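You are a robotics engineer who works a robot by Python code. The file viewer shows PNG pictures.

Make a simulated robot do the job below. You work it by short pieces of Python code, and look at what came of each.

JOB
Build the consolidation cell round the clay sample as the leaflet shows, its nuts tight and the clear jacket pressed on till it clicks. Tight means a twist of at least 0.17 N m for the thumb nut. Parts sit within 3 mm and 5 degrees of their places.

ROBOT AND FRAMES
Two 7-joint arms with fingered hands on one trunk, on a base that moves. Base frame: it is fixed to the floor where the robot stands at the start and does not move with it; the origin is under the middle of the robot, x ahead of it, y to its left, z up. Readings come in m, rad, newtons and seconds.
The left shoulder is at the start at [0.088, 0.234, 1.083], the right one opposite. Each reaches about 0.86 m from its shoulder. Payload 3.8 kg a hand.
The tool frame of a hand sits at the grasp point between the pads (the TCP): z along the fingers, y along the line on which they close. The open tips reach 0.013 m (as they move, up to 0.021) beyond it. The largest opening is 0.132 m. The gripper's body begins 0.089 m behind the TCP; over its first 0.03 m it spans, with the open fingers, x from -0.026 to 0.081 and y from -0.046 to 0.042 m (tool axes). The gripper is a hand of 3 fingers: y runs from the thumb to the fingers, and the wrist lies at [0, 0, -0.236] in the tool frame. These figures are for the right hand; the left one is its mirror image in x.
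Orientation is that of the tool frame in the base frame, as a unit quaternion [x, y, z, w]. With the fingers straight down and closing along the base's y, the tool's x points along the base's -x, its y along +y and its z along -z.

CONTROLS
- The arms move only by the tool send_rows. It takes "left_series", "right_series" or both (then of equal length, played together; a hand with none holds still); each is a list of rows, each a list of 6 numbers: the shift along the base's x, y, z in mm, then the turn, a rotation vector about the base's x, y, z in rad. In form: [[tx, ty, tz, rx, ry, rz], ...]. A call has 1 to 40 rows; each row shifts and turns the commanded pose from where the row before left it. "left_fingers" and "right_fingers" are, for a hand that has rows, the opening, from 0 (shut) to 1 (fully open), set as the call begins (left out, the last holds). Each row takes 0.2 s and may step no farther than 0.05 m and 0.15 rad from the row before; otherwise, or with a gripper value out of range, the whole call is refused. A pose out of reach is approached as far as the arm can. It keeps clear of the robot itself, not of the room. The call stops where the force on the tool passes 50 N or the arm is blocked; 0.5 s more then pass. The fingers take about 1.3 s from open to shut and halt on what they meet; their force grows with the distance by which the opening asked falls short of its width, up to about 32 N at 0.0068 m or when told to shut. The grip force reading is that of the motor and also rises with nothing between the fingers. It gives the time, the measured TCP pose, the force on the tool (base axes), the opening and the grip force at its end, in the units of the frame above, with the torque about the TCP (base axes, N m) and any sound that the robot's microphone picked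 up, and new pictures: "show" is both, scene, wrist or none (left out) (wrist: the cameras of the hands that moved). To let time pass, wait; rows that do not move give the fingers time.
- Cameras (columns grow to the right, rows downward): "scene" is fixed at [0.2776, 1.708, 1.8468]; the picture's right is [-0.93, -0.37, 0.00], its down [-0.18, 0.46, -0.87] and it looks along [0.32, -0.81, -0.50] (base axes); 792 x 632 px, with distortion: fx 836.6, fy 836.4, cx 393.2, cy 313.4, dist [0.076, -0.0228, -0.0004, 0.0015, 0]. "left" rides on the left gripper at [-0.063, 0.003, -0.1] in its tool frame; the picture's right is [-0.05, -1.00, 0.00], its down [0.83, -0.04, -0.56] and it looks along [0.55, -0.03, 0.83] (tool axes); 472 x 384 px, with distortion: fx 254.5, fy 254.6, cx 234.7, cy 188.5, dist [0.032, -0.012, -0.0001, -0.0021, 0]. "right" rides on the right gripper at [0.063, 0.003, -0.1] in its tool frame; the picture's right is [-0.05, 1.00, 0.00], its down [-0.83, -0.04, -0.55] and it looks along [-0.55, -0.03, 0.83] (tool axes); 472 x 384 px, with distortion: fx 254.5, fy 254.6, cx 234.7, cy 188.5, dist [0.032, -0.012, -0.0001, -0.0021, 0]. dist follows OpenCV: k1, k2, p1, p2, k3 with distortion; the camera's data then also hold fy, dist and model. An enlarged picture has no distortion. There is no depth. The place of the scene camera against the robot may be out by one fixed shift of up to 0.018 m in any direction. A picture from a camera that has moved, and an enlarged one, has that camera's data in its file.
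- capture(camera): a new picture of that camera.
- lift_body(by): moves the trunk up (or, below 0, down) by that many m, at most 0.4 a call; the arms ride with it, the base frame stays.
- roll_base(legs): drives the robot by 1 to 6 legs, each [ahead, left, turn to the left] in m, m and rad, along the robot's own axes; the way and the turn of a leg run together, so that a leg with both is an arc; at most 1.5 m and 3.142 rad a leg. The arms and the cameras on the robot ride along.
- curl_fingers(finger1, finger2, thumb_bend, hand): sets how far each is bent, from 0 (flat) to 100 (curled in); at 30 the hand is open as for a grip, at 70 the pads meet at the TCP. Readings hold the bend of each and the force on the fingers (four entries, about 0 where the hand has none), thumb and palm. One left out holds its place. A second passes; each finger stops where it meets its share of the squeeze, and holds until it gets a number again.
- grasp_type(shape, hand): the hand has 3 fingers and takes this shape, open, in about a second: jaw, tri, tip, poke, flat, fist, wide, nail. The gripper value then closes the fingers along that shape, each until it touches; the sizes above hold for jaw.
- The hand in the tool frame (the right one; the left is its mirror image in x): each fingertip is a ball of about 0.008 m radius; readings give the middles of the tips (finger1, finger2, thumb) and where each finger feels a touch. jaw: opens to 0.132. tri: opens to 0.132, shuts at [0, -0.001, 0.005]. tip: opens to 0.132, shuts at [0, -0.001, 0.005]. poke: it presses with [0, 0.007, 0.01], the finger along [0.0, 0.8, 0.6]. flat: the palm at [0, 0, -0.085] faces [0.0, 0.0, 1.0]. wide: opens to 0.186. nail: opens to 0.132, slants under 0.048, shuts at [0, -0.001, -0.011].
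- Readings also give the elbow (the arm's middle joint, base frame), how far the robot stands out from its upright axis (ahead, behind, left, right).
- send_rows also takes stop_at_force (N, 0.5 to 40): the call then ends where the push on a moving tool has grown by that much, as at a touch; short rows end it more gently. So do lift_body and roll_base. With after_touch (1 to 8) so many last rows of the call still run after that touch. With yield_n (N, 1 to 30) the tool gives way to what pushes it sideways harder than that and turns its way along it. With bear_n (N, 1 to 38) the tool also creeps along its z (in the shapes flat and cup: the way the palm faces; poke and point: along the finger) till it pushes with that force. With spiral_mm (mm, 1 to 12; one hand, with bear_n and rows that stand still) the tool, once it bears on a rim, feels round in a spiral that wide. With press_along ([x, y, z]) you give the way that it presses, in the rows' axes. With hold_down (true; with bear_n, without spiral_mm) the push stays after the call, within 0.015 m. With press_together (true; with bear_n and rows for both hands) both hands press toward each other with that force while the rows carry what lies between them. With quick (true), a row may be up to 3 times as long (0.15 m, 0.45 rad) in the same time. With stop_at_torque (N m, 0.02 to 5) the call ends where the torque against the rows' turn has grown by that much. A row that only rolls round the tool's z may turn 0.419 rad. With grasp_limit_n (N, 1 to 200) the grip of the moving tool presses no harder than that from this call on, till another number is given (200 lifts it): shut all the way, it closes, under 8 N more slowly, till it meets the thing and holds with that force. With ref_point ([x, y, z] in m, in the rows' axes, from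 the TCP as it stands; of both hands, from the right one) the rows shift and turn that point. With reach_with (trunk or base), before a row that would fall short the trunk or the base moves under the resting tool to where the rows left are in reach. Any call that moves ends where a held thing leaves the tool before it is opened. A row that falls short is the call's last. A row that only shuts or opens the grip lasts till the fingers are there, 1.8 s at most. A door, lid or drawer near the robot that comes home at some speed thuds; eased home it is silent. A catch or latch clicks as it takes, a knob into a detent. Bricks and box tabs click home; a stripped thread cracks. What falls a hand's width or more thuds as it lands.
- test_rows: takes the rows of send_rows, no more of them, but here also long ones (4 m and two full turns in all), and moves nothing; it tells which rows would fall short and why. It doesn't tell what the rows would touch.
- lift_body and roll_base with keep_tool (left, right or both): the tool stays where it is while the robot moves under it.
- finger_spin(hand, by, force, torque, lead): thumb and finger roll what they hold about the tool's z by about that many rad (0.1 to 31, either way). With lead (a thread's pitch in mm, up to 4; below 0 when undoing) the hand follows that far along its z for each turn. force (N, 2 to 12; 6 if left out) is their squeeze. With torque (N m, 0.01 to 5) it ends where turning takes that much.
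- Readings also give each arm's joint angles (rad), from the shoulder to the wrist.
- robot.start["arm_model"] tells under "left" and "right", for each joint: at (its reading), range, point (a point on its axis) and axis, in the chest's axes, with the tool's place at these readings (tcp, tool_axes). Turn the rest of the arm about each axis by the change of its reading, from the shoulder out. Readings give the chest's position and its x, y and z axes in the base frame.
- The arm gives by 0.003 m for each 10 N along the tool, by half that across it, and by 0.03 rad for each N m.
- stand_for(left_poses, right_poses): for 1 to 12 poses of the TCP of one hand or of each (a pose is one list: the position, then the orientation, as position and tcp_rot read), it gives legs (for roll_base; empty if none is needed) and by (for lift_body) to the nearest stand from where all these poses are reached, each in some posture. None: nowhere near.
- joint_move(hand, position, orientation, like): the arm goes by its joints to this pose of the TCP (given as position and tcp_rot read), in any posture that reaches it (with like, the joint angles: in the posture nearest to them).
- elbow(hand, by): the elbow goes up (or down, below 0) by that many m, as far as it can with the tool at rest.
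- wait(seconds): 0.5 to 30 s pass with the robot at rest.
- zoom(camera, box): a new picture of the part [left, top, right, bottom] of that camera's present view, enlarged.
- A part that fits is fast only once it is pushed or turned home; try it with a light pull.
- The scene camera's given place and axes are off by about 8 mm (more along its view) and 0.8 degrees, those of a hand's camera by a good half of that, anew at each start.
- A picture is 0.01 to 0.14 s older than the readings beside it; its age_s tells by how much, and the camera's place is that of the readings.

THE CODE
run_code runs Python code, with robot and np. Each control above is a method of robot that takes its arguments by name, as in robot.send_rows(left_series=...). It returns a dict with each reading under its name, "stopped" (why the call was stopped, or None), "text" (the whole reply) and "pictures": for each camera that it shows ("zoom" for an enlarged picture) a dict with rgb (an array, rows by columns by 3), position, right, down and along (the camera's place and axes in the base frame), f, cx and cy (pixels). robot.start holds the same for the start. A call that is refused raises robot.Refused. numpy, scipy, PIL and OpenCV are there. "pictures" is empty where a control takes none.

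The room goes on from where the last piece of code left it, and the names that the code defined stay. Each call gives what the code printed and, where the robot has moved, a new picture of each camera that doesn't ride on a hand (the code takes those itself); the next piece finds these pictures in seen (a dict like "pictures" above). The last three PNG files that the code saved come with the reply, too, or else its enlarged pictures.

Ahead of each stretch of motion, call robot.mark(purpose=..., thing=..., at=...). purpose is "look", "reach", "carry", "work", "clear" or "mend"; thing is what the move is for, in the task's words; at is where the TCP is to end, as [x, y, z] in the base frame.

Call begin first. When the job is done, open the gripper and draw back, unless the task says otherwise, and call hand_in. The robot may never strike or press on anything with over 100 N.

Request:
begin()

```text
The code runs in /workdir/runs/start0.
time_s: 0.0
left_position: [0.4712, 0.1863, 1.0692]
left_tcp_rot: [0.0, 1.0, 0.0, 0.0]
left_ft_force: [-0.7, 0.1, 1.3]
left_torque: [0.0, -0.03, 0.03]
left_gripper_width: 0.1319
left_grip_force: 0.0
left_shape: jaw
left_bend: [30.0, 30.0, 30.0]
left_finger forces: [0.0, 0.0, 0.0, 0.0, 0.0, 0.0]
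left_fingertips: [[-0.0117, 0.0741, 0.0049], [0.0123, 0.074, 0.0053], [0.0003, -0.0747, 0.0041]]
left_joint angles: [2.094, 1.176, -0.923, 1.738, -1.23, 2.011, -0.414]
left_elbow: [0.3397, 0.4195, 1.1709]
right_position: [0.4627, -0.2149, 1.071]
right_tcp_rot: [0.001, 1.0, 0.002, -0.001]
right_ft_force: [-0.4, -0.3, -0.2]
right_torque: [0.05, 0.03, -0.01]
right_gripper_width: 0.1322
right_grip_force: 0.0
right_shape: jaw
right_bend: [30.0, 30.0, 30.0]
right_finger forces: [0.0, 0.0, 0.0, 0.0, 0.0, 0.0]
right_fingertips: [[0.0129, 0.0739, 0.0049], [-0.012, 0.0734, 0.0051], [-0.0005, -0.0748, 0.0039]]
right_joint angles: [2.07, 1.264, -0.909, 1.78, 1.932, -2.011, -0.456]
right_elbow: [0.3229, -0.4418, 1.1706]
trunk travel left (down, up): [-0.375, 0.107]
robot x, y, heading: [-0.0008, 0.0017, 0.0]
stands out: [0.559, 0.28, 0.492, 0.514]
chest position: [0.0411, -0.0006, 1.0736]
chest axes: [[0.8929, 0.0, -0.4503], [0.0, 1.0, 0.0], [0.4503, 0.0, 0.8929]]
at 0 s; pictures: scene
```

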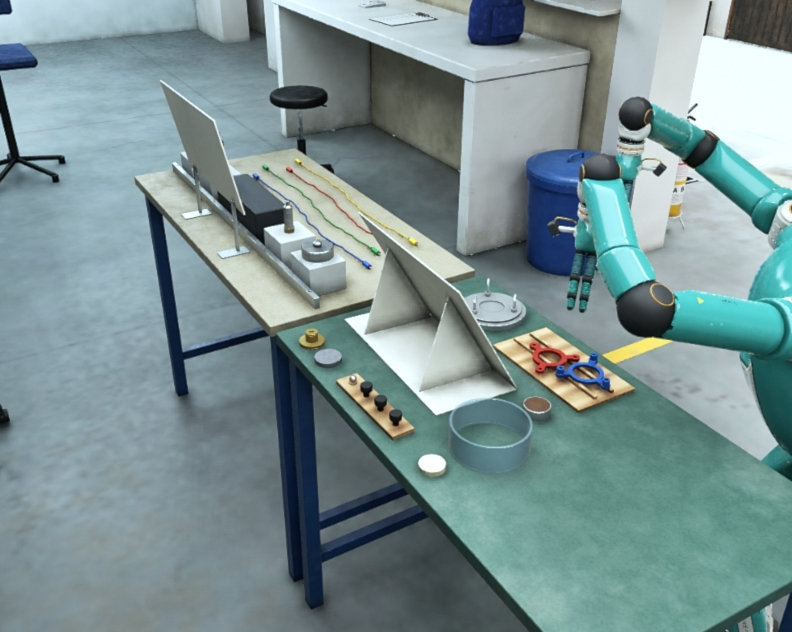

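```python
from PIL import Image
import cv2
print(robot.start.keys())
def sv(p,n): Image.fromarray(p['rgb']).save(n)
l=robot.capture(camera='left')['pictures']; print(l.keys()); r=robot.capture(camera='right')['pictures']
sv(l['left'],'l.png'); sv(r['right'],'r.png')
z=robot.zoom(camera='scene',box=[280,270,650,500])['pictures']['zoom']; sv(z,'z.png')
for k,v in z.items():
    if k!='rgb': print(k,v)
for k,v in l['left'].items():
    if k!='rgb': print(k,v)
print(robot.start['arm_model'])
```

```text
dict_keys(['stopped', 'text', 'time_s', 'left_position', 'left_tcp_rot', 'left_ft_force', 'left_torque', 'left_gripper_width', 'left_grip_force', 'left_shape', 'left_bend', 'left_finger forces', 'left_fingertips', 'left_joint angles', 'left_elbow', 'right_position', 'right_tcp_rot', 'right_ft_force', 'right_torque', 'right_gripper_width', 'right_grip_force', 'right_shape', 'right_bend', 'right_finger forces', 'right_fingertips', 'right_joint angles', 'right_elbow', 'trunk travel left (down, up)', 'robot x, y, heading', 'stands out', 'chest position', 'chest axes', 'pictures', 'arm_model'])
dict_keys(['left'])
position [0.2776 1.708  1.8468]
right [-0.9296 -0.3685  0.    ]
down [-0.1842  0.4647 -0.8661]
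along [ 0.3191 -0.8052 -0.4999]
f 1802.0
cx 243.5
cy 162.6
age_s 0.026
position [0.5335 0.1912 1.17  ]
right [ 0.0538 -0.9985  0.0011]
down [-0.8305 -0.0441  0.5552]
along [-0.5543 -0.0308 -0.8318]
f 254.5
cx 234.7
cy 188.5
fy 254.6
dist [ 0.032  -0.012  -0.0001 -0.0021  0.    ]
model radial
age_s 0.019
{'left': {'at': [2.09457, 1.17705, -0.92293, 1.73817, -1.23081, 2.00992, -0.41312], 'range': [[-1.15192, 2.96706], [-0.40143, 2.56563], [-2.56563, 2.56563], [0.03491, 2.51327], [-2.86234, 2.86234], [-2.00713, 2.00713], [-3.00197, 3.00197]], 'point': [[0.02, 0.1739, 0.0], [0.0377, 0.2339, 0.0292], [0.0912, 0.2958, 0.0808], [0.2229, 0.4186, 0.22], [0.2529, 0.3547, 0.2905], [0.2799, 0.1871, 0.4005], [0.3047, 0.187, 0.3514]], 'axis': [[0.0, -0.9553, -0.2955], [-0.5002, -0.2559, 0.8272], [-0.5536, -0.64, -0.5328], [0.8007, -0.2332, -0.5518], [-0.1335, 0.8285, -0.5439], [0.8176, 0.4022, 0.412], [-0.4502, 0.0004, 0.8929]], 'slides': [False, False, False, False, False, False, False], 'tcp': [0.3863, 0.187, 0.1895], 'tool_axes': [[-0.8929, -0.0008, -0.4502], [-0.0005, 1.0, -0.0008], [0.4502, -0.0004, -0.8929]]}, 'right': {'at': [2.07014, 1.26449, -0.90862, 1.78006, 1.93295, -2.0101, -0.45536], 'range': [[-1.15192, 2.96706], [-0.40143, 2.56563], [-2.56563, 2.56563], [0.03491, 2.51327], [-2.86234, 2.86234], [-2.00713, 2.00713], [-3.00197, 3.00197]], 'point': [[0.02, -0.1739, 0.0], [0.0379, -0.234, 0.0288], [0.0863, -0.3021, 0.0775], [0.2073, -0.441, 0.2112], [0.2392, -0.3799, 0.2833], [0.2725, -0.2155, 0.3966], [0.2972, -0.2155, 0.3475]], 'axis': [[0.0, -0.9553, 0.2955], [0.4788, -0.2594, -0.8387], [0.5003, -0.7044, 0.5035], [-0.8212, -0.2016, 0.5338], [0.1647, 0.812, 0.56], [0.8019, -0.4408, 0.4034], [0.4498, 0.001, -0.8931]], 'slides': [False, False, False, False, False, False, False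], 'tcp': [0.3788, -0.2153, 0.1855], 'tool_axes': [[-0.8931, 0.0012, -0.4498], [0.0006, 1.0, 0.0014], [0.4498, 0.001, -0.8931]]}}
at 0 s; pictures: l.png, r.png, z.png
```

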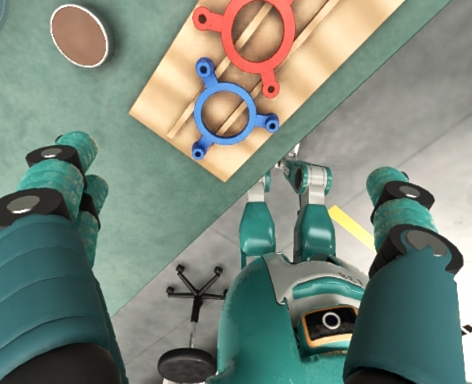

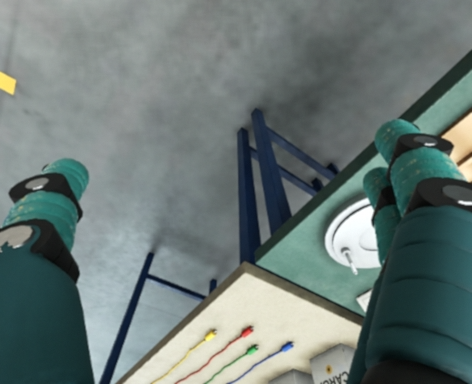

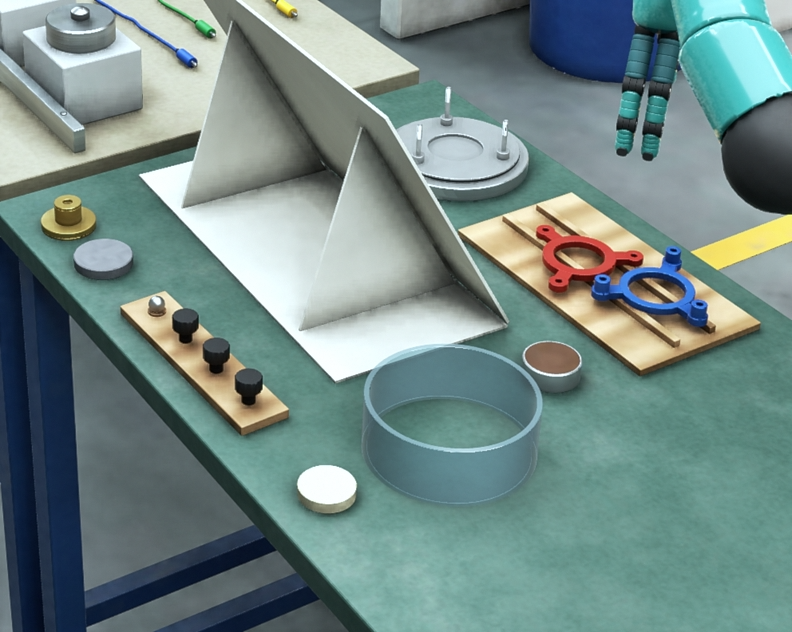

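```python
from scipy.spatial.transform import Rotation as Rot
import pickle
S0=robot.capture(camera='scene')['pictures']['scene']
L0=l['left'];R0=r['right']
def ray(p,u,v):
    K=np.array([[p['f'],0,p['cx']],[0,p.get('fy',p['f']),p['cy']],[0,0,1.]])
    d=np.array(p.get('dist',[0,0,0,0,0]),float)
    x=cv2.undistortPoints(np.array([[[u,v]]],float),K,d).ravel()
    w=np.array(p['right'])*x[0]+np.array(p['down'])*x[1]+np.array(p['along'])
    return np.array(p['position'],float),w/np.linalg.norm(w)
def onz(p,u,v,z):
    o,d=ray(p,u,v); return o+d*(z-o[2])/d[2]
def proj(p,X):
    X=np.atleast_2d(X).astype(float)
    K=np.array([[p['f'],0,p['cx']],[0,p.get('fy',p['f']),p['cy']],[0,0,1.]])
    d=np.array(p.get('dist',[0,0,0,0,0]),float)
    Q=(X-np.array(p['position']))@np.array([p['right'],p['down'],p['along']]).T
    return cv2.projectPoints(Q,np.zeros(3),np.zeros(3),K,d)[0].reshape(-1,2)
def tri(obs):
    A=np.zeros((3,3));b=np.zeros(3);rs=[ray(*o) for o in obs]
    for o,d in rs:
        M=np.eye(3)-np.outer(d,d);A+=M;b+=M@o
    X=np.linalg.solve(A,b)
    return X,[np.linalg.norm(np.cross(X-o,d)) for o,d in rs]
def zoom(c,box,n=None):
    z=robot.zoom(camera=c,box=box)['pictures']['zoom']
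    if n: sv(z,n)
    return z
Z0=z
Za=zoom('scene',[450,270,582,376],'a.png')
Zb=zoom('scene',[280,320,422,450],'b.png')
Zc=zoom('scene',[500,315,640,440],'c.png')
print(tri([(Z0,641,372),(L0,130,114)]),tri([(Z0,760,324),(L0,225,181)]),tri([(Z0,552,357),(L0,81,35)]))
```

```text
(array([0.42826689, 0.3186101 , 0.846153  ]), [np.float64(0.004061547671658406), np.float64(0.004061547671658307)]) (array([0.33626374, 0.19631648, 0.84630175]), [np.float64(0.005223215131531971), np.float64(0.005223215131532029)]) (array([0.50934779, 0.34758792, 0.86035021]), [np.float64(0.0011613033804629932), np.float64(0.0011613033804628494)])
at 0 s; pictures: a.png, b.png, c.png
```

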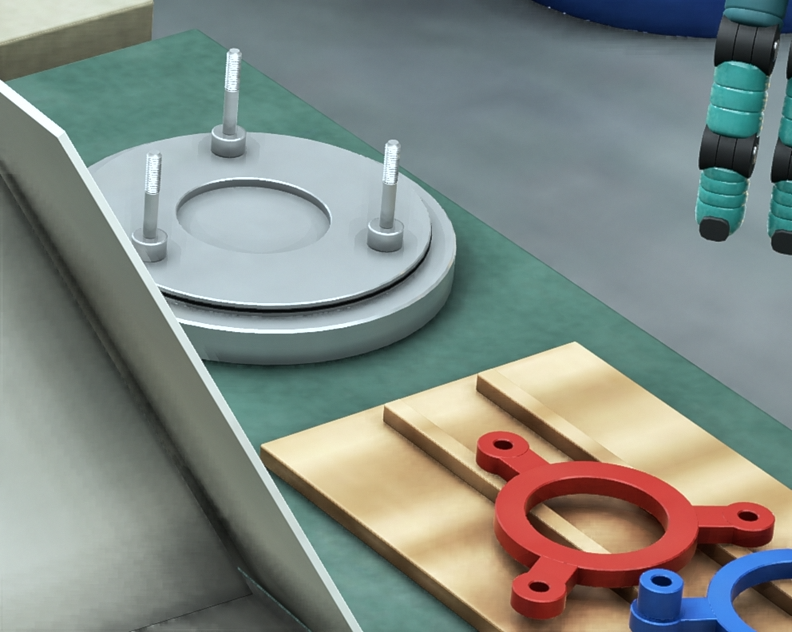

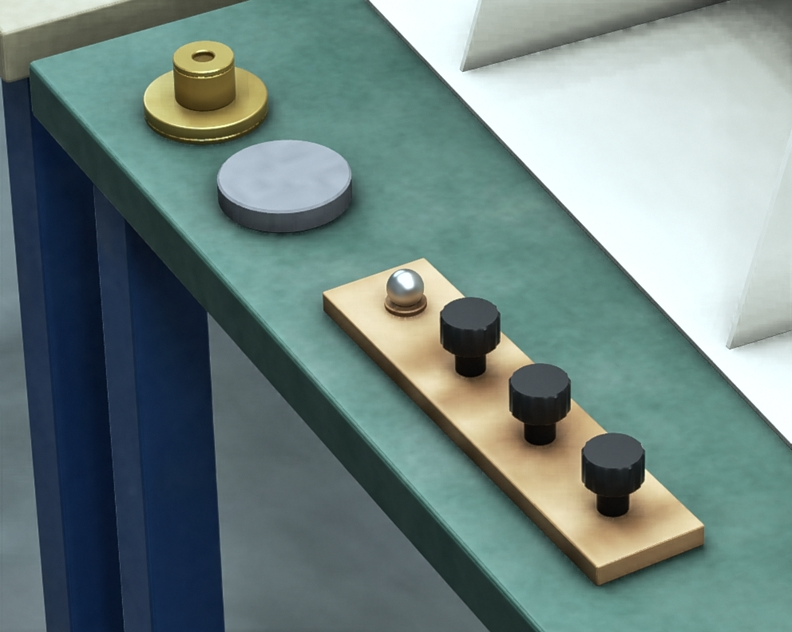

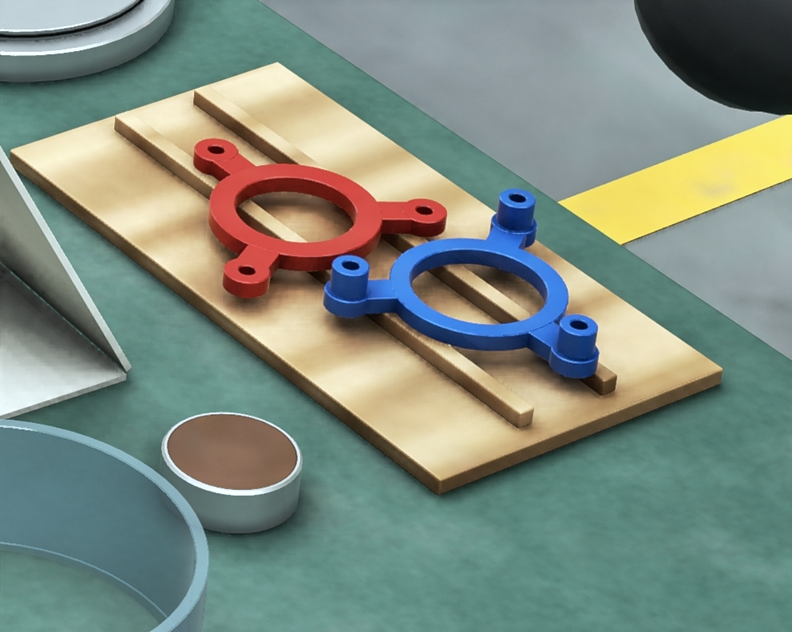

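```python
np.set_printoptions(precision=4,suppress=True,linewidth=150)
zt=0.84
for n,(u,v,h) in dict(base=(455,147,0.025),red=(582,255,0.02),blue=(657,286,0.02),sample=(552,357,0.02),jacket=(453,398,0.065),white=(326,485,0.01),grey=(103,255,0.01),cap=(68,202,0.025),ball=(156,305,0.02),n1=(185,317,0.035),n2=(216,347,0.035),n3=(249,378,0.035),
   lf1=(139,174,0),lf2=(336,380,0),lf3=(507,324,0),tc1=(0,200,0),tc2=(421,81,0),te=(791,345,0),te2=(369,631,0)).items():
    print(n,onz(Z0,u,v,zt+h))
for u,v in [(367,217),(455,290),(363,210),(464,292)]:
    print([onz(S0,u,v,z) for z in (0.95,1.0,1.05)])
Zd=zoom('scene',[330,190,530,420],'a.png')
Zd2=zoom('scene',[400,380,570,490],'b.png')
```

```text
base [0.6995 0.0083 0.865 ]
red [0.5224 0.1659 0.86  ]
blue [0.442  0.1941 0.86  ]
sample [0.5106 0.3473 0.86  ]
jacket [0.5648 0.4984 0.905 ]
white [0.6484 0.5832 0.85  ]
grey [0.9774 0.3297 0.85  ]
cap [1.0451 0.2715 0.865 ]
ball [0.8847 0.4048 0.86  ]
n1 [0.8421 0.4327 0.875 ]
n2 [0.7968 0.4662 0.875 ]
n3 [0.7515 0.4989 0.875 ]
lf1 [1.0184 0.1523 0.84  ]
lf2 [0.6927 0.4286 0.84  ]
lf3 [0.5682 0.2828 0.84  ]
tc1 [1.1347 0.2582 0.84  ]
tc2 [ 0.7931 -0.1771  0.84  ]
te [0.3085 0.217  0.84  ]
te2 [0.5643 0.722  0.84  ]
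[array([ 1.1054, -0.1904,  0.95  ]), array([ 1.0593, -0.0846,  1.    ]), array([1.0131, 0.0212, 1.05  ])]
[array([0.7595, 0.1142, 0.95  ]), array([0.7327, 0.2031, 1.    ]), array([0.7058, 0.2919, 1.05  ])]
[array([ 1.1343, -0.2302,  0.95  ]), array([ 1.0865, -0.1221,  1.    ]), array([ 1.0387, -0.014 ,  1.05  ])]
[array([0.7379, 0.1158, 0.95  ]), array([0.7122, 0.2046, 1.    ]), array([0.6866, 0.2933, 1.05  ])]
at 0 s; pictures: a.png, b.png
```

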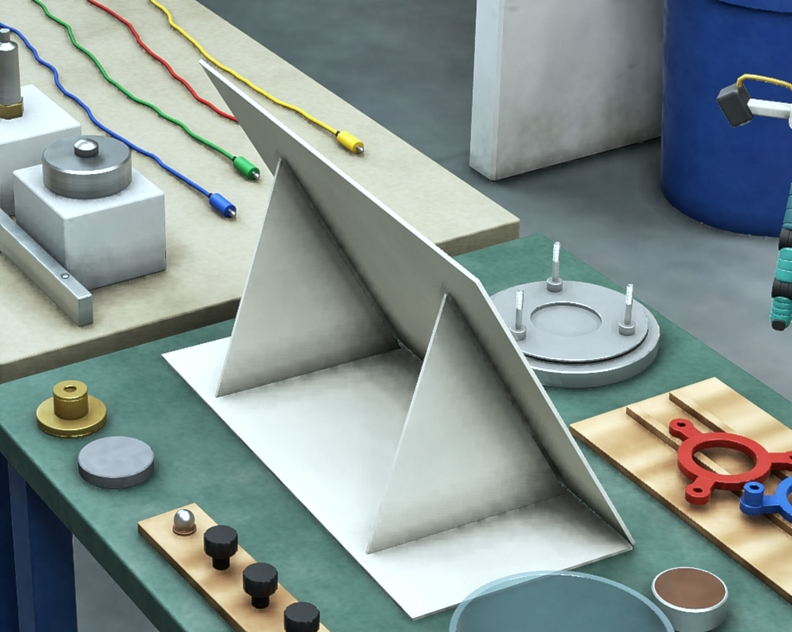

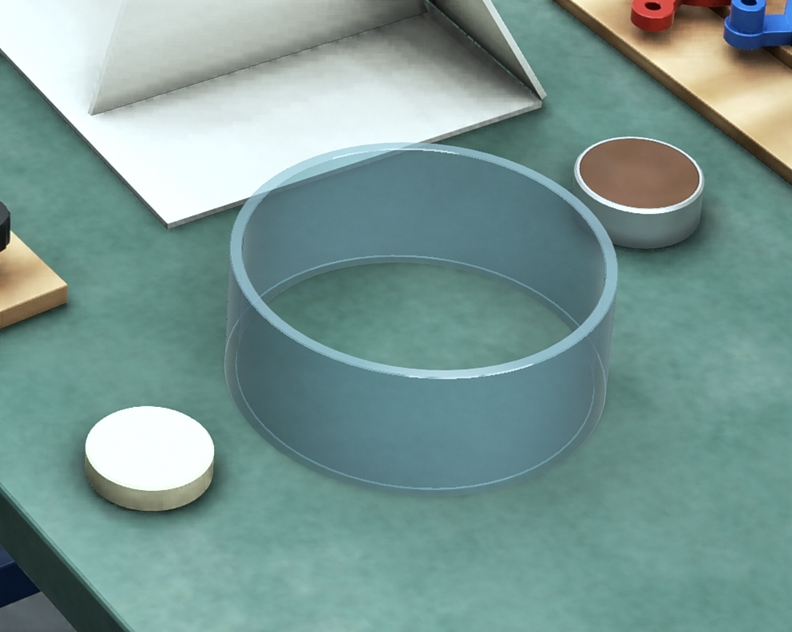

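```python
zoom('left',[150,100,440,384],'a.png')
zoom('scene',[492,60,792,500],'b.png')
e=onz(Z0,421,81,zt)-onz(Z0,791,345,zt); e2=onz(Z0,0,200,zt)-onz(Z0,369,631,zt)
print(np.degrees(np.arctan2(e[1],e[0]))+90,np.degrees(np.arctan2(e2[1],e2[0]))+90)
th=np.radians(50.9)
A=np.array([np.cos(th),np.sin(th),0]);B=np.array([-np.sin(th),np.cos(th),0]);Zv=np.array([0,0,1.])
def T(p): return np.array([p@A,p@B,p[2]])
def W(a,b,z): return a*A+b*B+z*Zv
for u,v in [(162,354),(414,617),(633,547),(217,396),(366,552),(398,346),(562,490)]: print(T(onz(Zd,u,v,zt)))
for u,v in [(199,61),(477,277),(446,294),(280,160)]:
    print([T(onz(Zd,u,v,z)) for z in (1.0,1.05,1.1)])
for u,v in [(791,595),(735,631),(791,470),(530,631)]: print(T(onz(S0,u,v,zt)))
def down(yaw): # tool down, tool y along heading yaw+90deg
    return (Rot.from_rotvec([0,0,yaw])*Rot.from_quat([0,1,0,0]))
q=list(down(th).as_quat())
print(robot.stand_for(right_poses=[list(W(0.87,-0.64,0.87))+q,list(W(0.448,-0.538,0.87))+q])['text'])
print(robot.stand_for(right_poses=[list(W(0.87,-0.64,0.87))+q])['text'])
print(robot.stand_for(left_poses=[list(W(0.862,-0.135,0.85))+q])['text'])
```

```text
50.88246972617233 50.8857084303338
[ 0.7605 -0.6934  0.84  ]
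[ 0.7691 -0.2669  0.84  ]
[ 0.5784 -0.2604  0.84  ]
[ 0.7513 -0.6084  0.84  ]
[ 0.7578 -0.3535  0.84  ]
[ 0.5753 -0.6053  0.84  ]
[ 0.5806 -0.3504  0.84  ]
[array([ 0.608 , -0.9127,  1.    ]), array([ 0.6607, -0.8079,  1.05  ]), array([ 0.7134, -0.7032,  1.1   ])]
[array([ 0.6138, -0.4328,  1.    ]), array([ 0.6661, -0.3563,  1.05  ]), array([ 0.7185, -0.2799,  1.1   ])]
[array([ 0.6493, -0.4215,  1.    ]), array([ 0.6995, -0.3458,  1.05  ]), array([ 0.7498, -0.27  ,  1.1   ])]
[array([ 0.6453, -0.6897,  1.    ]), array([ 0.6958, -0.598 ,  1.05  ]), array([ 0.7463, -0.5064,  1.1   ])]
[0.5411 0.368  0.84  ]
[0.6662 0.3743 0.84  ]
[0.3009 0.1786 0.84  ]
[0.9237 0.2356 0.84  ]
legs: [[0.9, 0.675, 0.0], [0.0, 0.0, -0.262]]
by: 0.1
legs: [[0.375, -0.075, 0.0], [0.0, 0.0, 1.571]]
by: 0.0
legs: [[0.15, 0.075, 0.0]]
by: 0.0
at 0 s; pictures: scene, a.png, b.png
```

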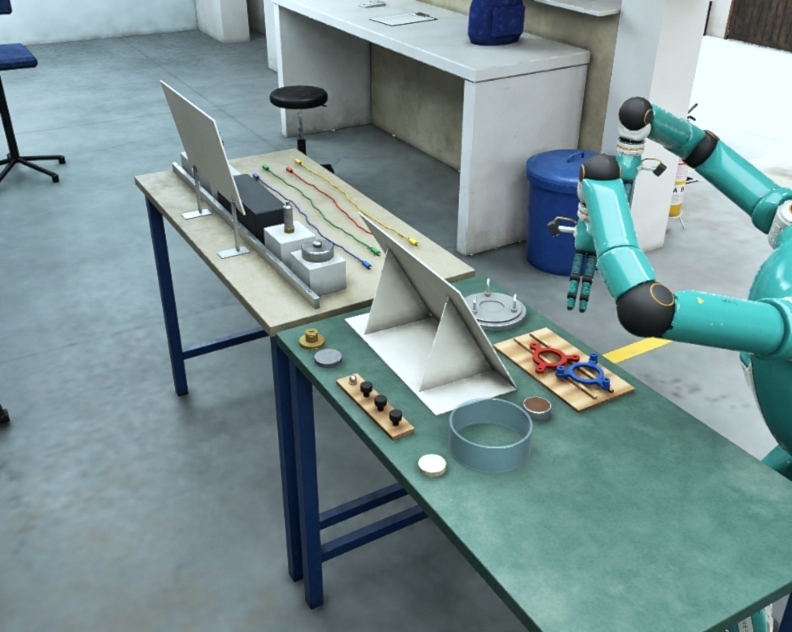

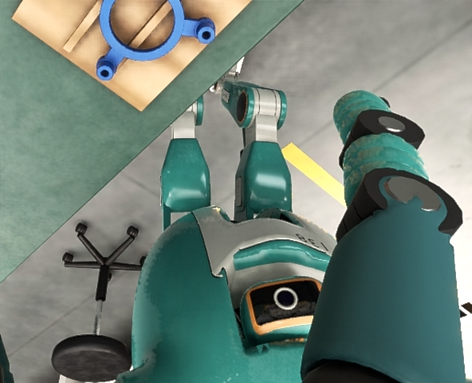

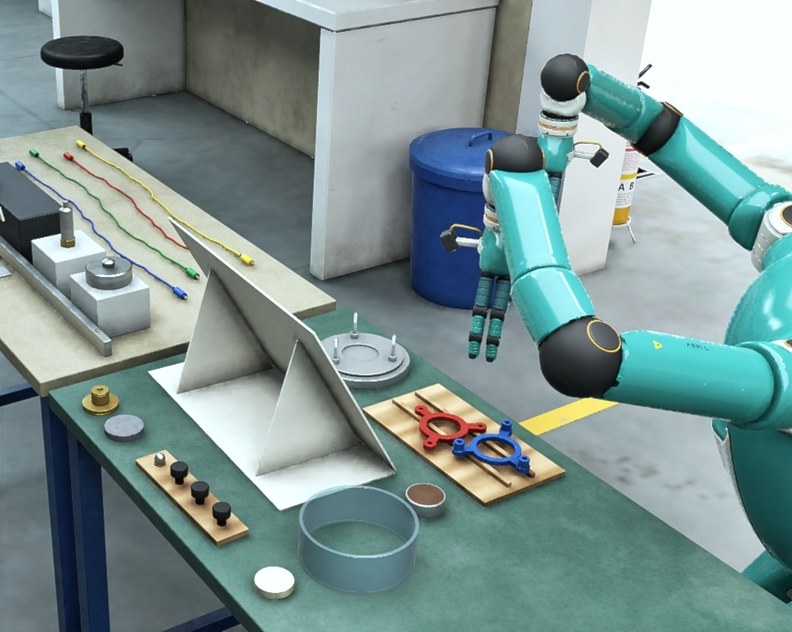

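```python
last=robot.start
def keep(r):
    global last
    last=r; return r
def leg_to(a,b,h):
    x,y,h0=last['robot x, y, heading']; p=W(a,b,0)
    d=np.array([p[0]-x,p[1]-y]); c,s=np.cos(h0),np.sin(h0); d=np.array([c*d[0]+s*d[1],-s*d[0]+c*d[1]])
    t=h-h0
    if abs(t)>1e-4:
        V=np.array([[np.sin(t),-(1-np.cos(t))],[1-np.cos(t),np.sin(t)]])/t; d=np.linalg.solve(V,d)
    return [float(d[0]),float(d[1]),float(t)]
def stat(r=None,hands=('left','right')):
    r=r or last
    x,y,h=r['robot x, y, heading']
    print('t',r['time_s'],'stopped',r['stopped'],'| base',T(np.array([x,y,0]))[:2],round(np.degrees(h-th),1),'chest',T(np.array(r['chest position'])),'bow',round(np.degrees(np.arcsin(r['chest axes'][0][2])),1),r['trunk travel left (down, up)'])
    for h in hands:
        R=Rot.from_rotvec([0,0,-th])*Rot.from_quat(r[h+'_tcp_rot'])*Rot.from_quat([0,1,0,0]).inv()
        print(' ',h,T(np.array(r[h+'_position'])),'yaw/pitch/roll',np.round(R.as_euler('ZYX',degrees=True),1),'F',T(np.array(r[h+'_ft_force'])).round(1),'M',T(np.array(r[h+'_torque'])).round(2),'w',r[h+'_gripper_width'],'g',r[h+'_grip_force'],'elb',T(np.array(r[h+'_elbow'])),'q',r[h+'_joint angles'])
lg=leg_to(-0.03,-0.33,th);print(lg)
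robot.mark(purpose='look',thing='leaflet',at=list(W(0.43,-0.545,1.07)))
r=keep(robot.roll_base(legs=[lg]));stat();print(r['text'][:300])
R1=robot.capture(camera='right')['pictures']['right'];L1=robot.capture(camera='left')['pictures']['left']
sv(R1,'r.png');sv(L1,'l.png')
```

```text
[0.11857250551200185, -0.3232735306405366, 0.8883725892651138]
t 3.7 stopped None | base [-0.03   -0.3292] 0.2 chest [ 0.0117 -0.3267  1.0751] bow -26.8 [-0.375, 0.107]
  left [ 0.4421 -0.1404  1.0696] yaw/pitch/roll [-0.1 -0.1 -0. ] F [0.2 0.9 0.2] M [ 0.01 -0.01  0.02] w 0.1319 g 0.0 elb [0.3125 0.0912 1.171 ] q [2.094, 1.176, -0.923, 1.738, -1.23, 2.011, -0.414]
  right [ 0.4332 -0.5434  1.0705] yaw/pitch/roll [-0.2 -0.   0.1] F [ 0.4 -0.5  0.6] M [0.   0.01 0.03] w 0.1322 g 0.0 elb [ 0.2944 -0.7689  1.1742] q [2.07, 1.264, -0.909, 1.78, 1.932, -2.011, -0.456]
time_s: 3.7
left_position: [0.3878, 0.2545, 1.0696]
left_tcp_rot: [-0.429, 0.903, 0.0, 0.001]
left_ft_force: [-0.6, 0.7, 0.2]
left_torque: [0.01, 0.0, 0.02]
left_gripper_width: 0.1319
left_grip_force: 0.0
left_shape: jaw
left_bend: [30.0, 30.0, 30.0]
left_finger forces: [0.0, 0.0, 0.1, 0.0, 0.0, 0.0
at 4 s; pictures: scene, r.png, l.png
```

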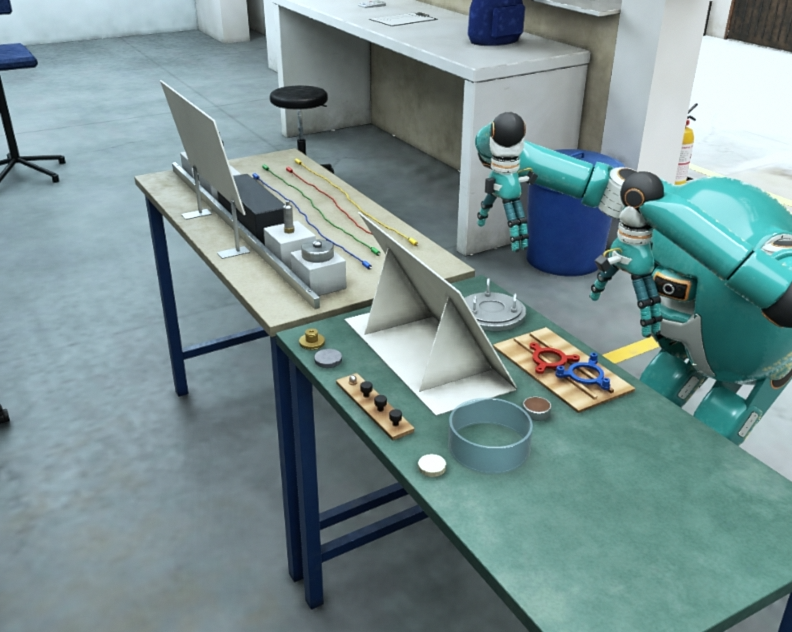

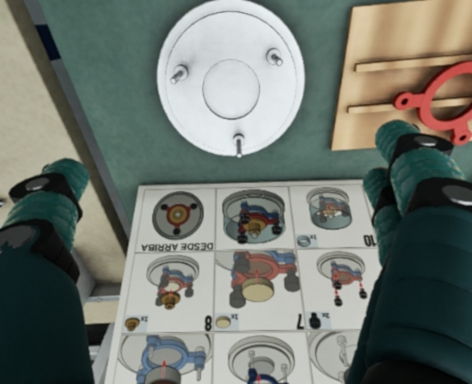

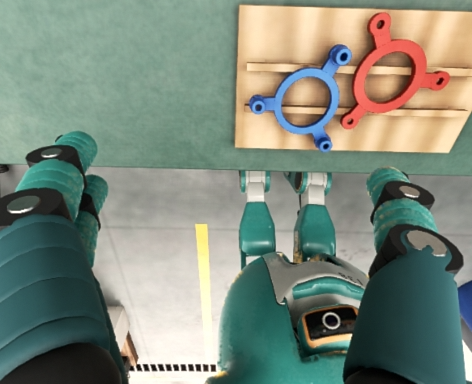

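```python
R1b=zoom('right',[135,0,331,160]); L1b=zoom('left',[230,0,472,197]); R1c=zoom('right',[330,0,472,150])
S1=robot.capture(camera='scene')['pictures']['scene']
RT=Rot.from_rotvec([0,0,th]); RD=Rot.from_quat([0,1,0,0])
def ori(yaw=0,pitch=0,roll=0): # degrees, in table frame
    return RT*Rot.from_euler('ZYX',[yaw,pitch,roll],degrees=True)*RD
def pos(h): return T(np.array(last[h+'_position']))
def rot(h): return Rot.from_quat(last[h+'_tcp_rot'])
def mkrows(h,wps,step=0.035,rstep=0.13,p0=None,R0=None,n_min=1):
    p=pos(h) if p0 is None else np.array(p0,float); R=rot(h) if R0 is None else R0; rows=[]
    for wp in wps:
        q=np.array(wp[0],float); R2=wp[1] if len(wp)>1 and wp[1] is not None else R
        st=wp[2] if len(wp)>2 else step
        d=W(*(q-p)); rv=(R2*R.inv()).as_rotvec()
        n=int(max(n_min,np.ceil(np.linalg.norm(d)/st-1e-9),np.ceil(np.linalg.norm(rv)/rstep)))
        rows+=[[float(x) for x in list(d*1000/n)+list(rv/n)] for _ in range(n)]
        p,R=q,R2
    return rows
def go(h,wps,f=None,step=0.035,rstep=0.13,quiet=False,**kw):
    rows=mkrows(h,wps,step,rstep)
    a={h+'_series':rows}
    if f is not None: a[h+'_fingers']=float(f)
    r=keep(robot.send_rows(**a,**kw))
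    if not quiet: stat(r,(h,))
    return r
def test(h,wps,**k):
    print(robot.test_rows(**{h+'_series':mkrows(h,wps,**k)})['text'])
def cap(c,n=None):
    p=robot.capture(camera=c)['pictures'][c]
    if n: sv(p,n)
    return p
tgt=[0.45,-0.48,1.09]
robot.mark(purpose='look',thing='leaflet',at=list(W(*tgt)))
go('right',[(tgt,ori(0,-24,0))])
R2=cap('right'); Image.fromarray(R2['rgb'][::-1,::-1]).resize((944,768),Image.LANCZOS).save('r.png')
sv(R1b,'a.png');sv(L1b,'b.png')
```

```text
t 4.9 stopped None | base [-0.03   -0.3294] 0.2 chest [ 0.0117 -0.3264  1.0747] bow -26.8 [-0.375, 0.107]
  right [ 0.4511 -0.4788  1.0895] yaw/pitch/roll [  0.3 -24.1  -0.2] F [-0.6  0.1 -0.5] M [0.   0.   0.02] w 0.1322 g 0.1 elb [ 0.2917 -0.7537  1.2015] q [2.241, 1.241, -1.018, 2.033, 1.696, -1.789, -0.25]
at 5 s; pictures: scene, r.png, a.png, b.png
```

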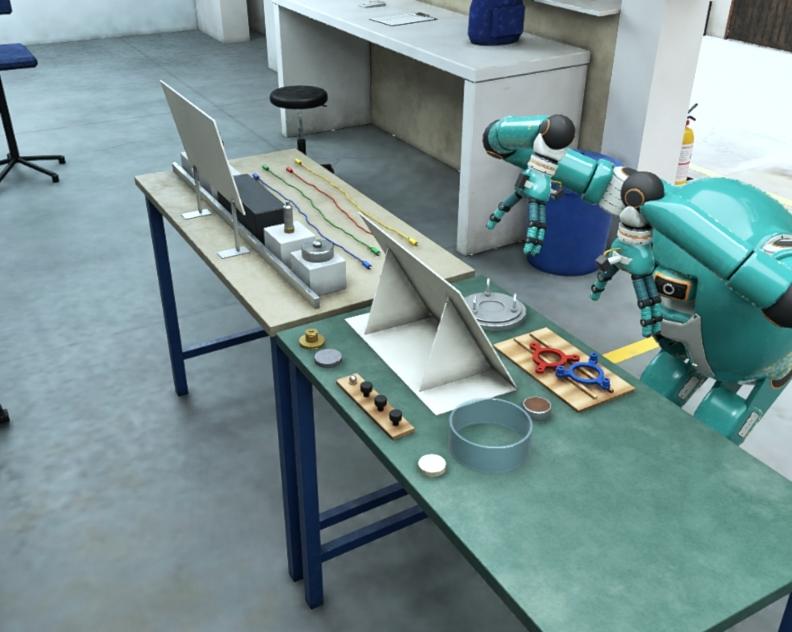

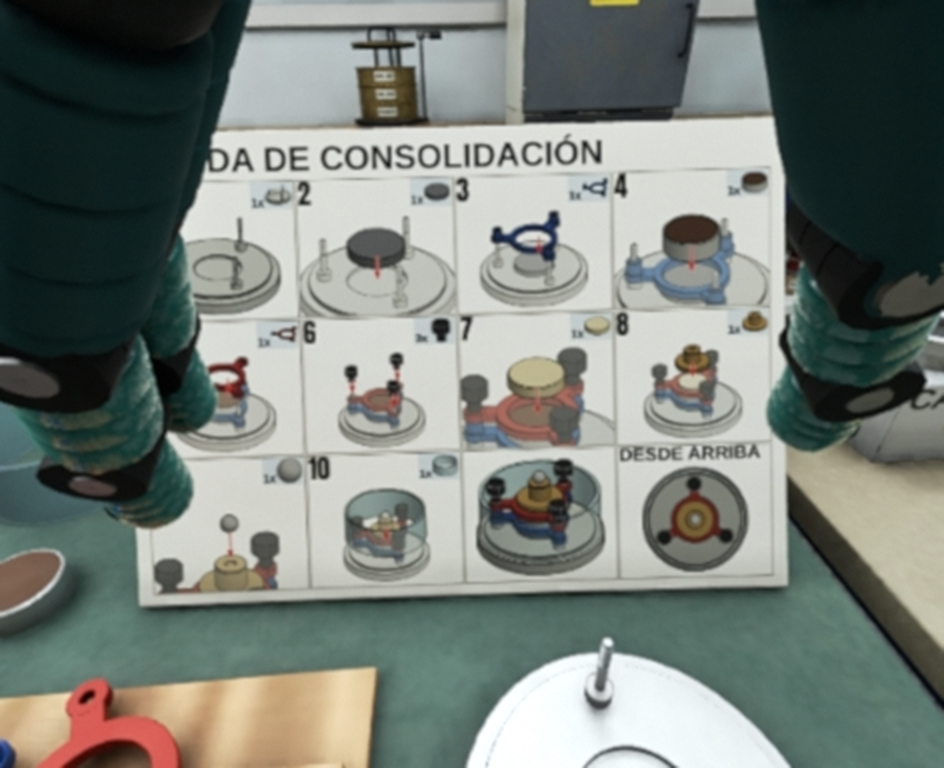

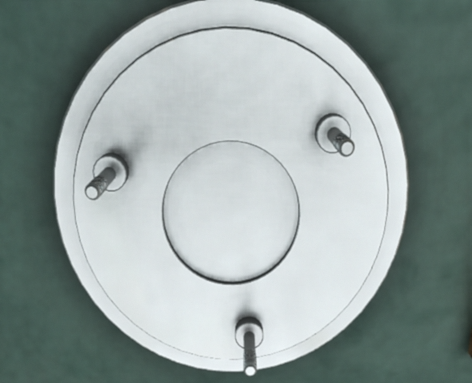

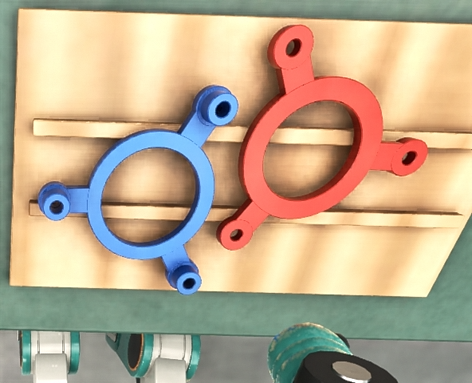

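```python
def panel(box): # box in flipped 2x picture
    l_,t_,r_,b_=box
    bx=[int(472-r_/2),int(384-b_/2),int(472-l_/2),int(384-t_/2)]
    z=zoom('right',bx); return z['rgb'][::-1,::-1]
bs=[(x,y,x+180,y+146) for y in (172,310,448) for x in (135,290,448,605)]
ims=[np.array(Image.fromarray(panel(b)).resize((472,384))) for b in bs]
for i in range(3):
    Image.fromarray(np.vstack([np.hstack(ims[4*i:4*i+2]),np.hstack(ims[4*i+2:4*i+4])])).save(f'p{i}.png')
```

```text
at 5 s; pictures: p0.png, p1.png, p2.png
```

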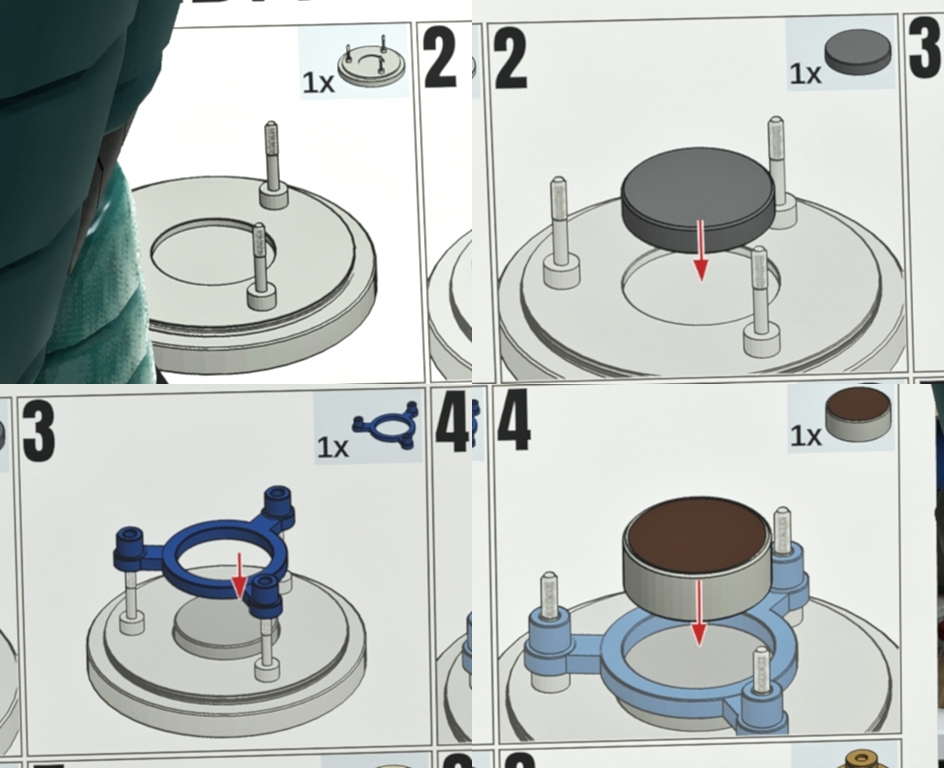

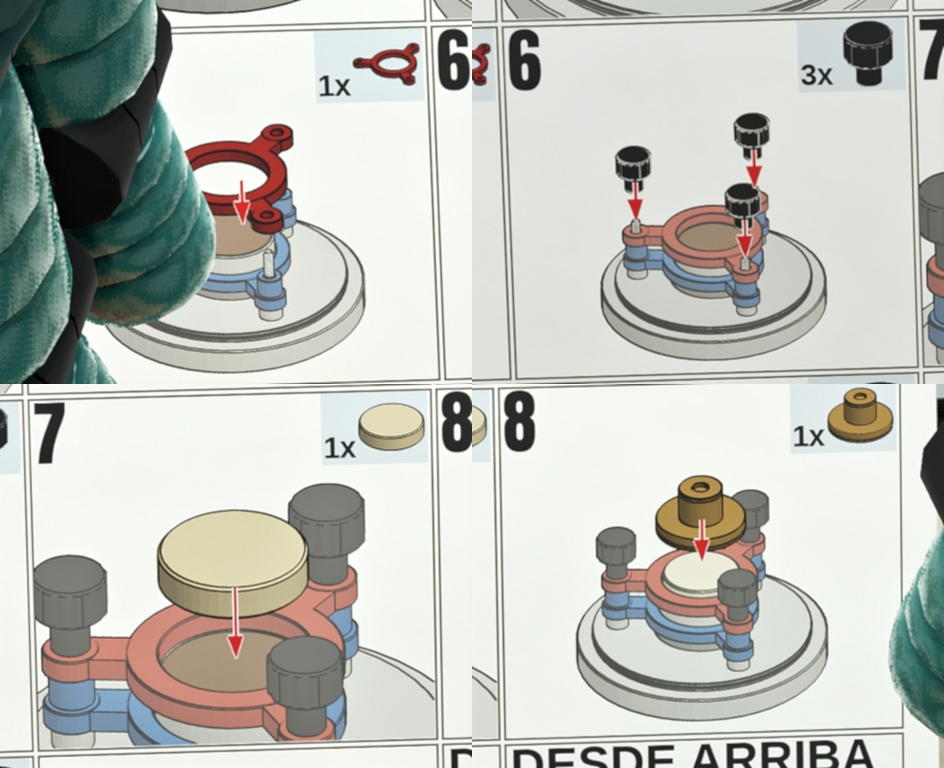

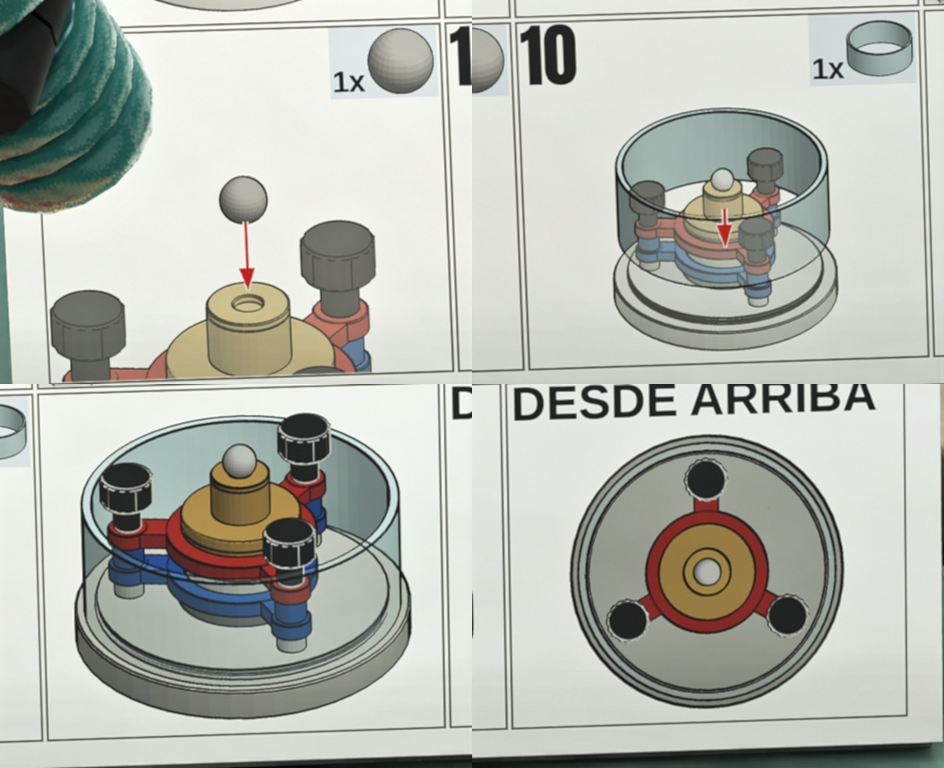

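```python
R2b=zoom('right',[60,0,250,80]); 
print('belly',T(tri([(L1,331,322),(S1,672,289)])[0]),tri([(L1,331,322),(S1,672,289)])[1])
X,e=tri([(R2,472-773/2,384-116/2),(Zd,199,61)]);print('top right',T(X),e)
X,e=tri([(R2,472-140/2,384-606/2),(Zd,633,545)]);print('bot left',T(X),e)
X,e=tri([(R2,472-788/2,384-586/2),(R1,139,185)]);print('bot right',T(X),e)
Sb=zoom('scene',[572,150,792,450],'a.png')
Lb=zoom('left',[190,150,430,384],'b.png')
print(last['chest position'],last['chest axes'],last['stands out'])
```

```text
belly [ 0.1102 -0.3109  0.9378] [np.float64(0.008499691105802495), np.float64(0.008499691105802572)]
top right [ 0.7237 -0.6834  1.1169] [np.float64(0.006802225779327547), np.float64(0.006802225779327562)]
bot left [ 0.5837 -0.2526  0.8482] [np.float64(0.0009768774042084613), np.float64(0.0009768774042084995)]
bot right [ 0.5648 -0.6881  0.8589] [np.float64(8.634264621517186e-05), np.float64(8.634264621522912e-05)]
[0.2607, -0.1968, 1.0747] [[0.5633, 0.6923, -0.451], [-0.7757, 0.6311, 0.0], [0.2846, 0.3498, 0.8925]] [0.559, 0.28, 0.492, 0.495]
at 5 s; pictures: a.png, b.png
```

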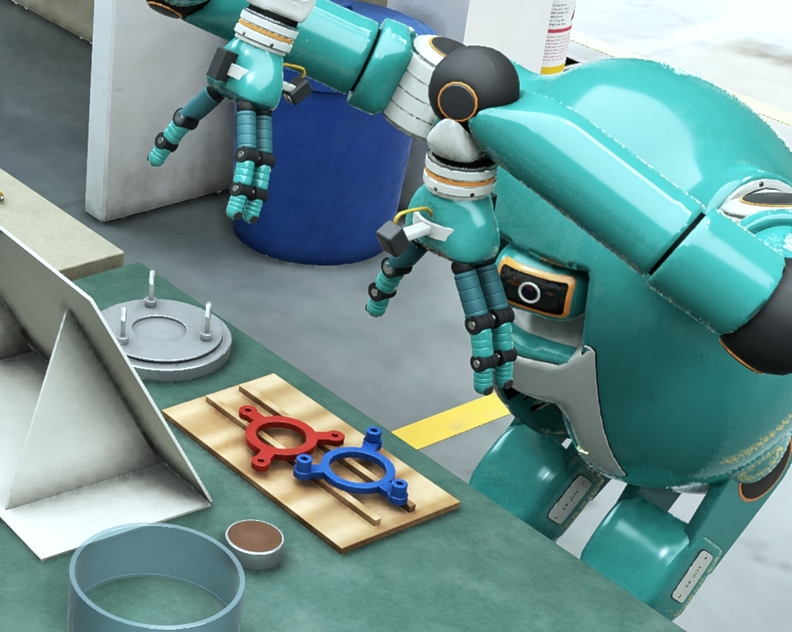

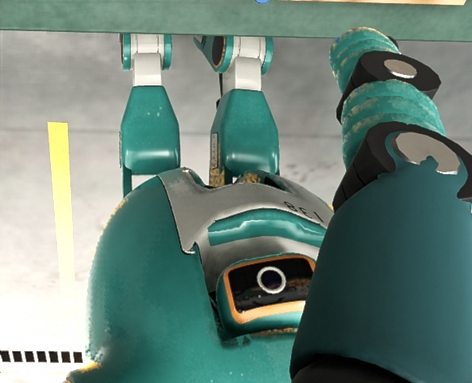

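```python
robot.mark(purpose='reach',thing='grey porous stone',at=list(W(0.45,-0.48,1.195)))
r=keep(robot.lift_body(by=0.105));stat();print(last['stands out'])
R3=cap('right','r.png');L3=cap('left','l.png');Sb=zoom('scene',[532,100,792,470],'a.png')
```

```text
t 6.7 stopped None | base [-0.0299 -0.3295] 0.2 chest [-0.0443 -0.3268  1.1819] bow -7.5 [-0.48, 0.002]
  left [ 0.4442 -0.1404  1.1712] yaw/pitch/roll [-0.1  0.3 -0. ] F [ 0.8 -0.2  0.6] M [-0.04  0.05 -0.01] w 0.1319 g 0.0 elb [0.2679 0.0645 1.2792] q [1.742, 0.979, -0.934, 1.496, -1.37, 2.0, -0.595]
  right [ 0.4513 -0.4803  1.1917] yaw/pitch/roll [  0.1 -23.9  -0.1] F [0.6 0.2 0.3] M [-0.02  0.01  0.  ] w 0.1322 g 0.1 elb [ 0.2624 -0.7315  1.2756] q [1.712, 1.012, -0.836, 1.845, 1.504, -1.857, -0.4]
[0.561, 0.28, 0.468, 0.477]
at 7 s; pictures: scene, r.png, l.png, a.png
```

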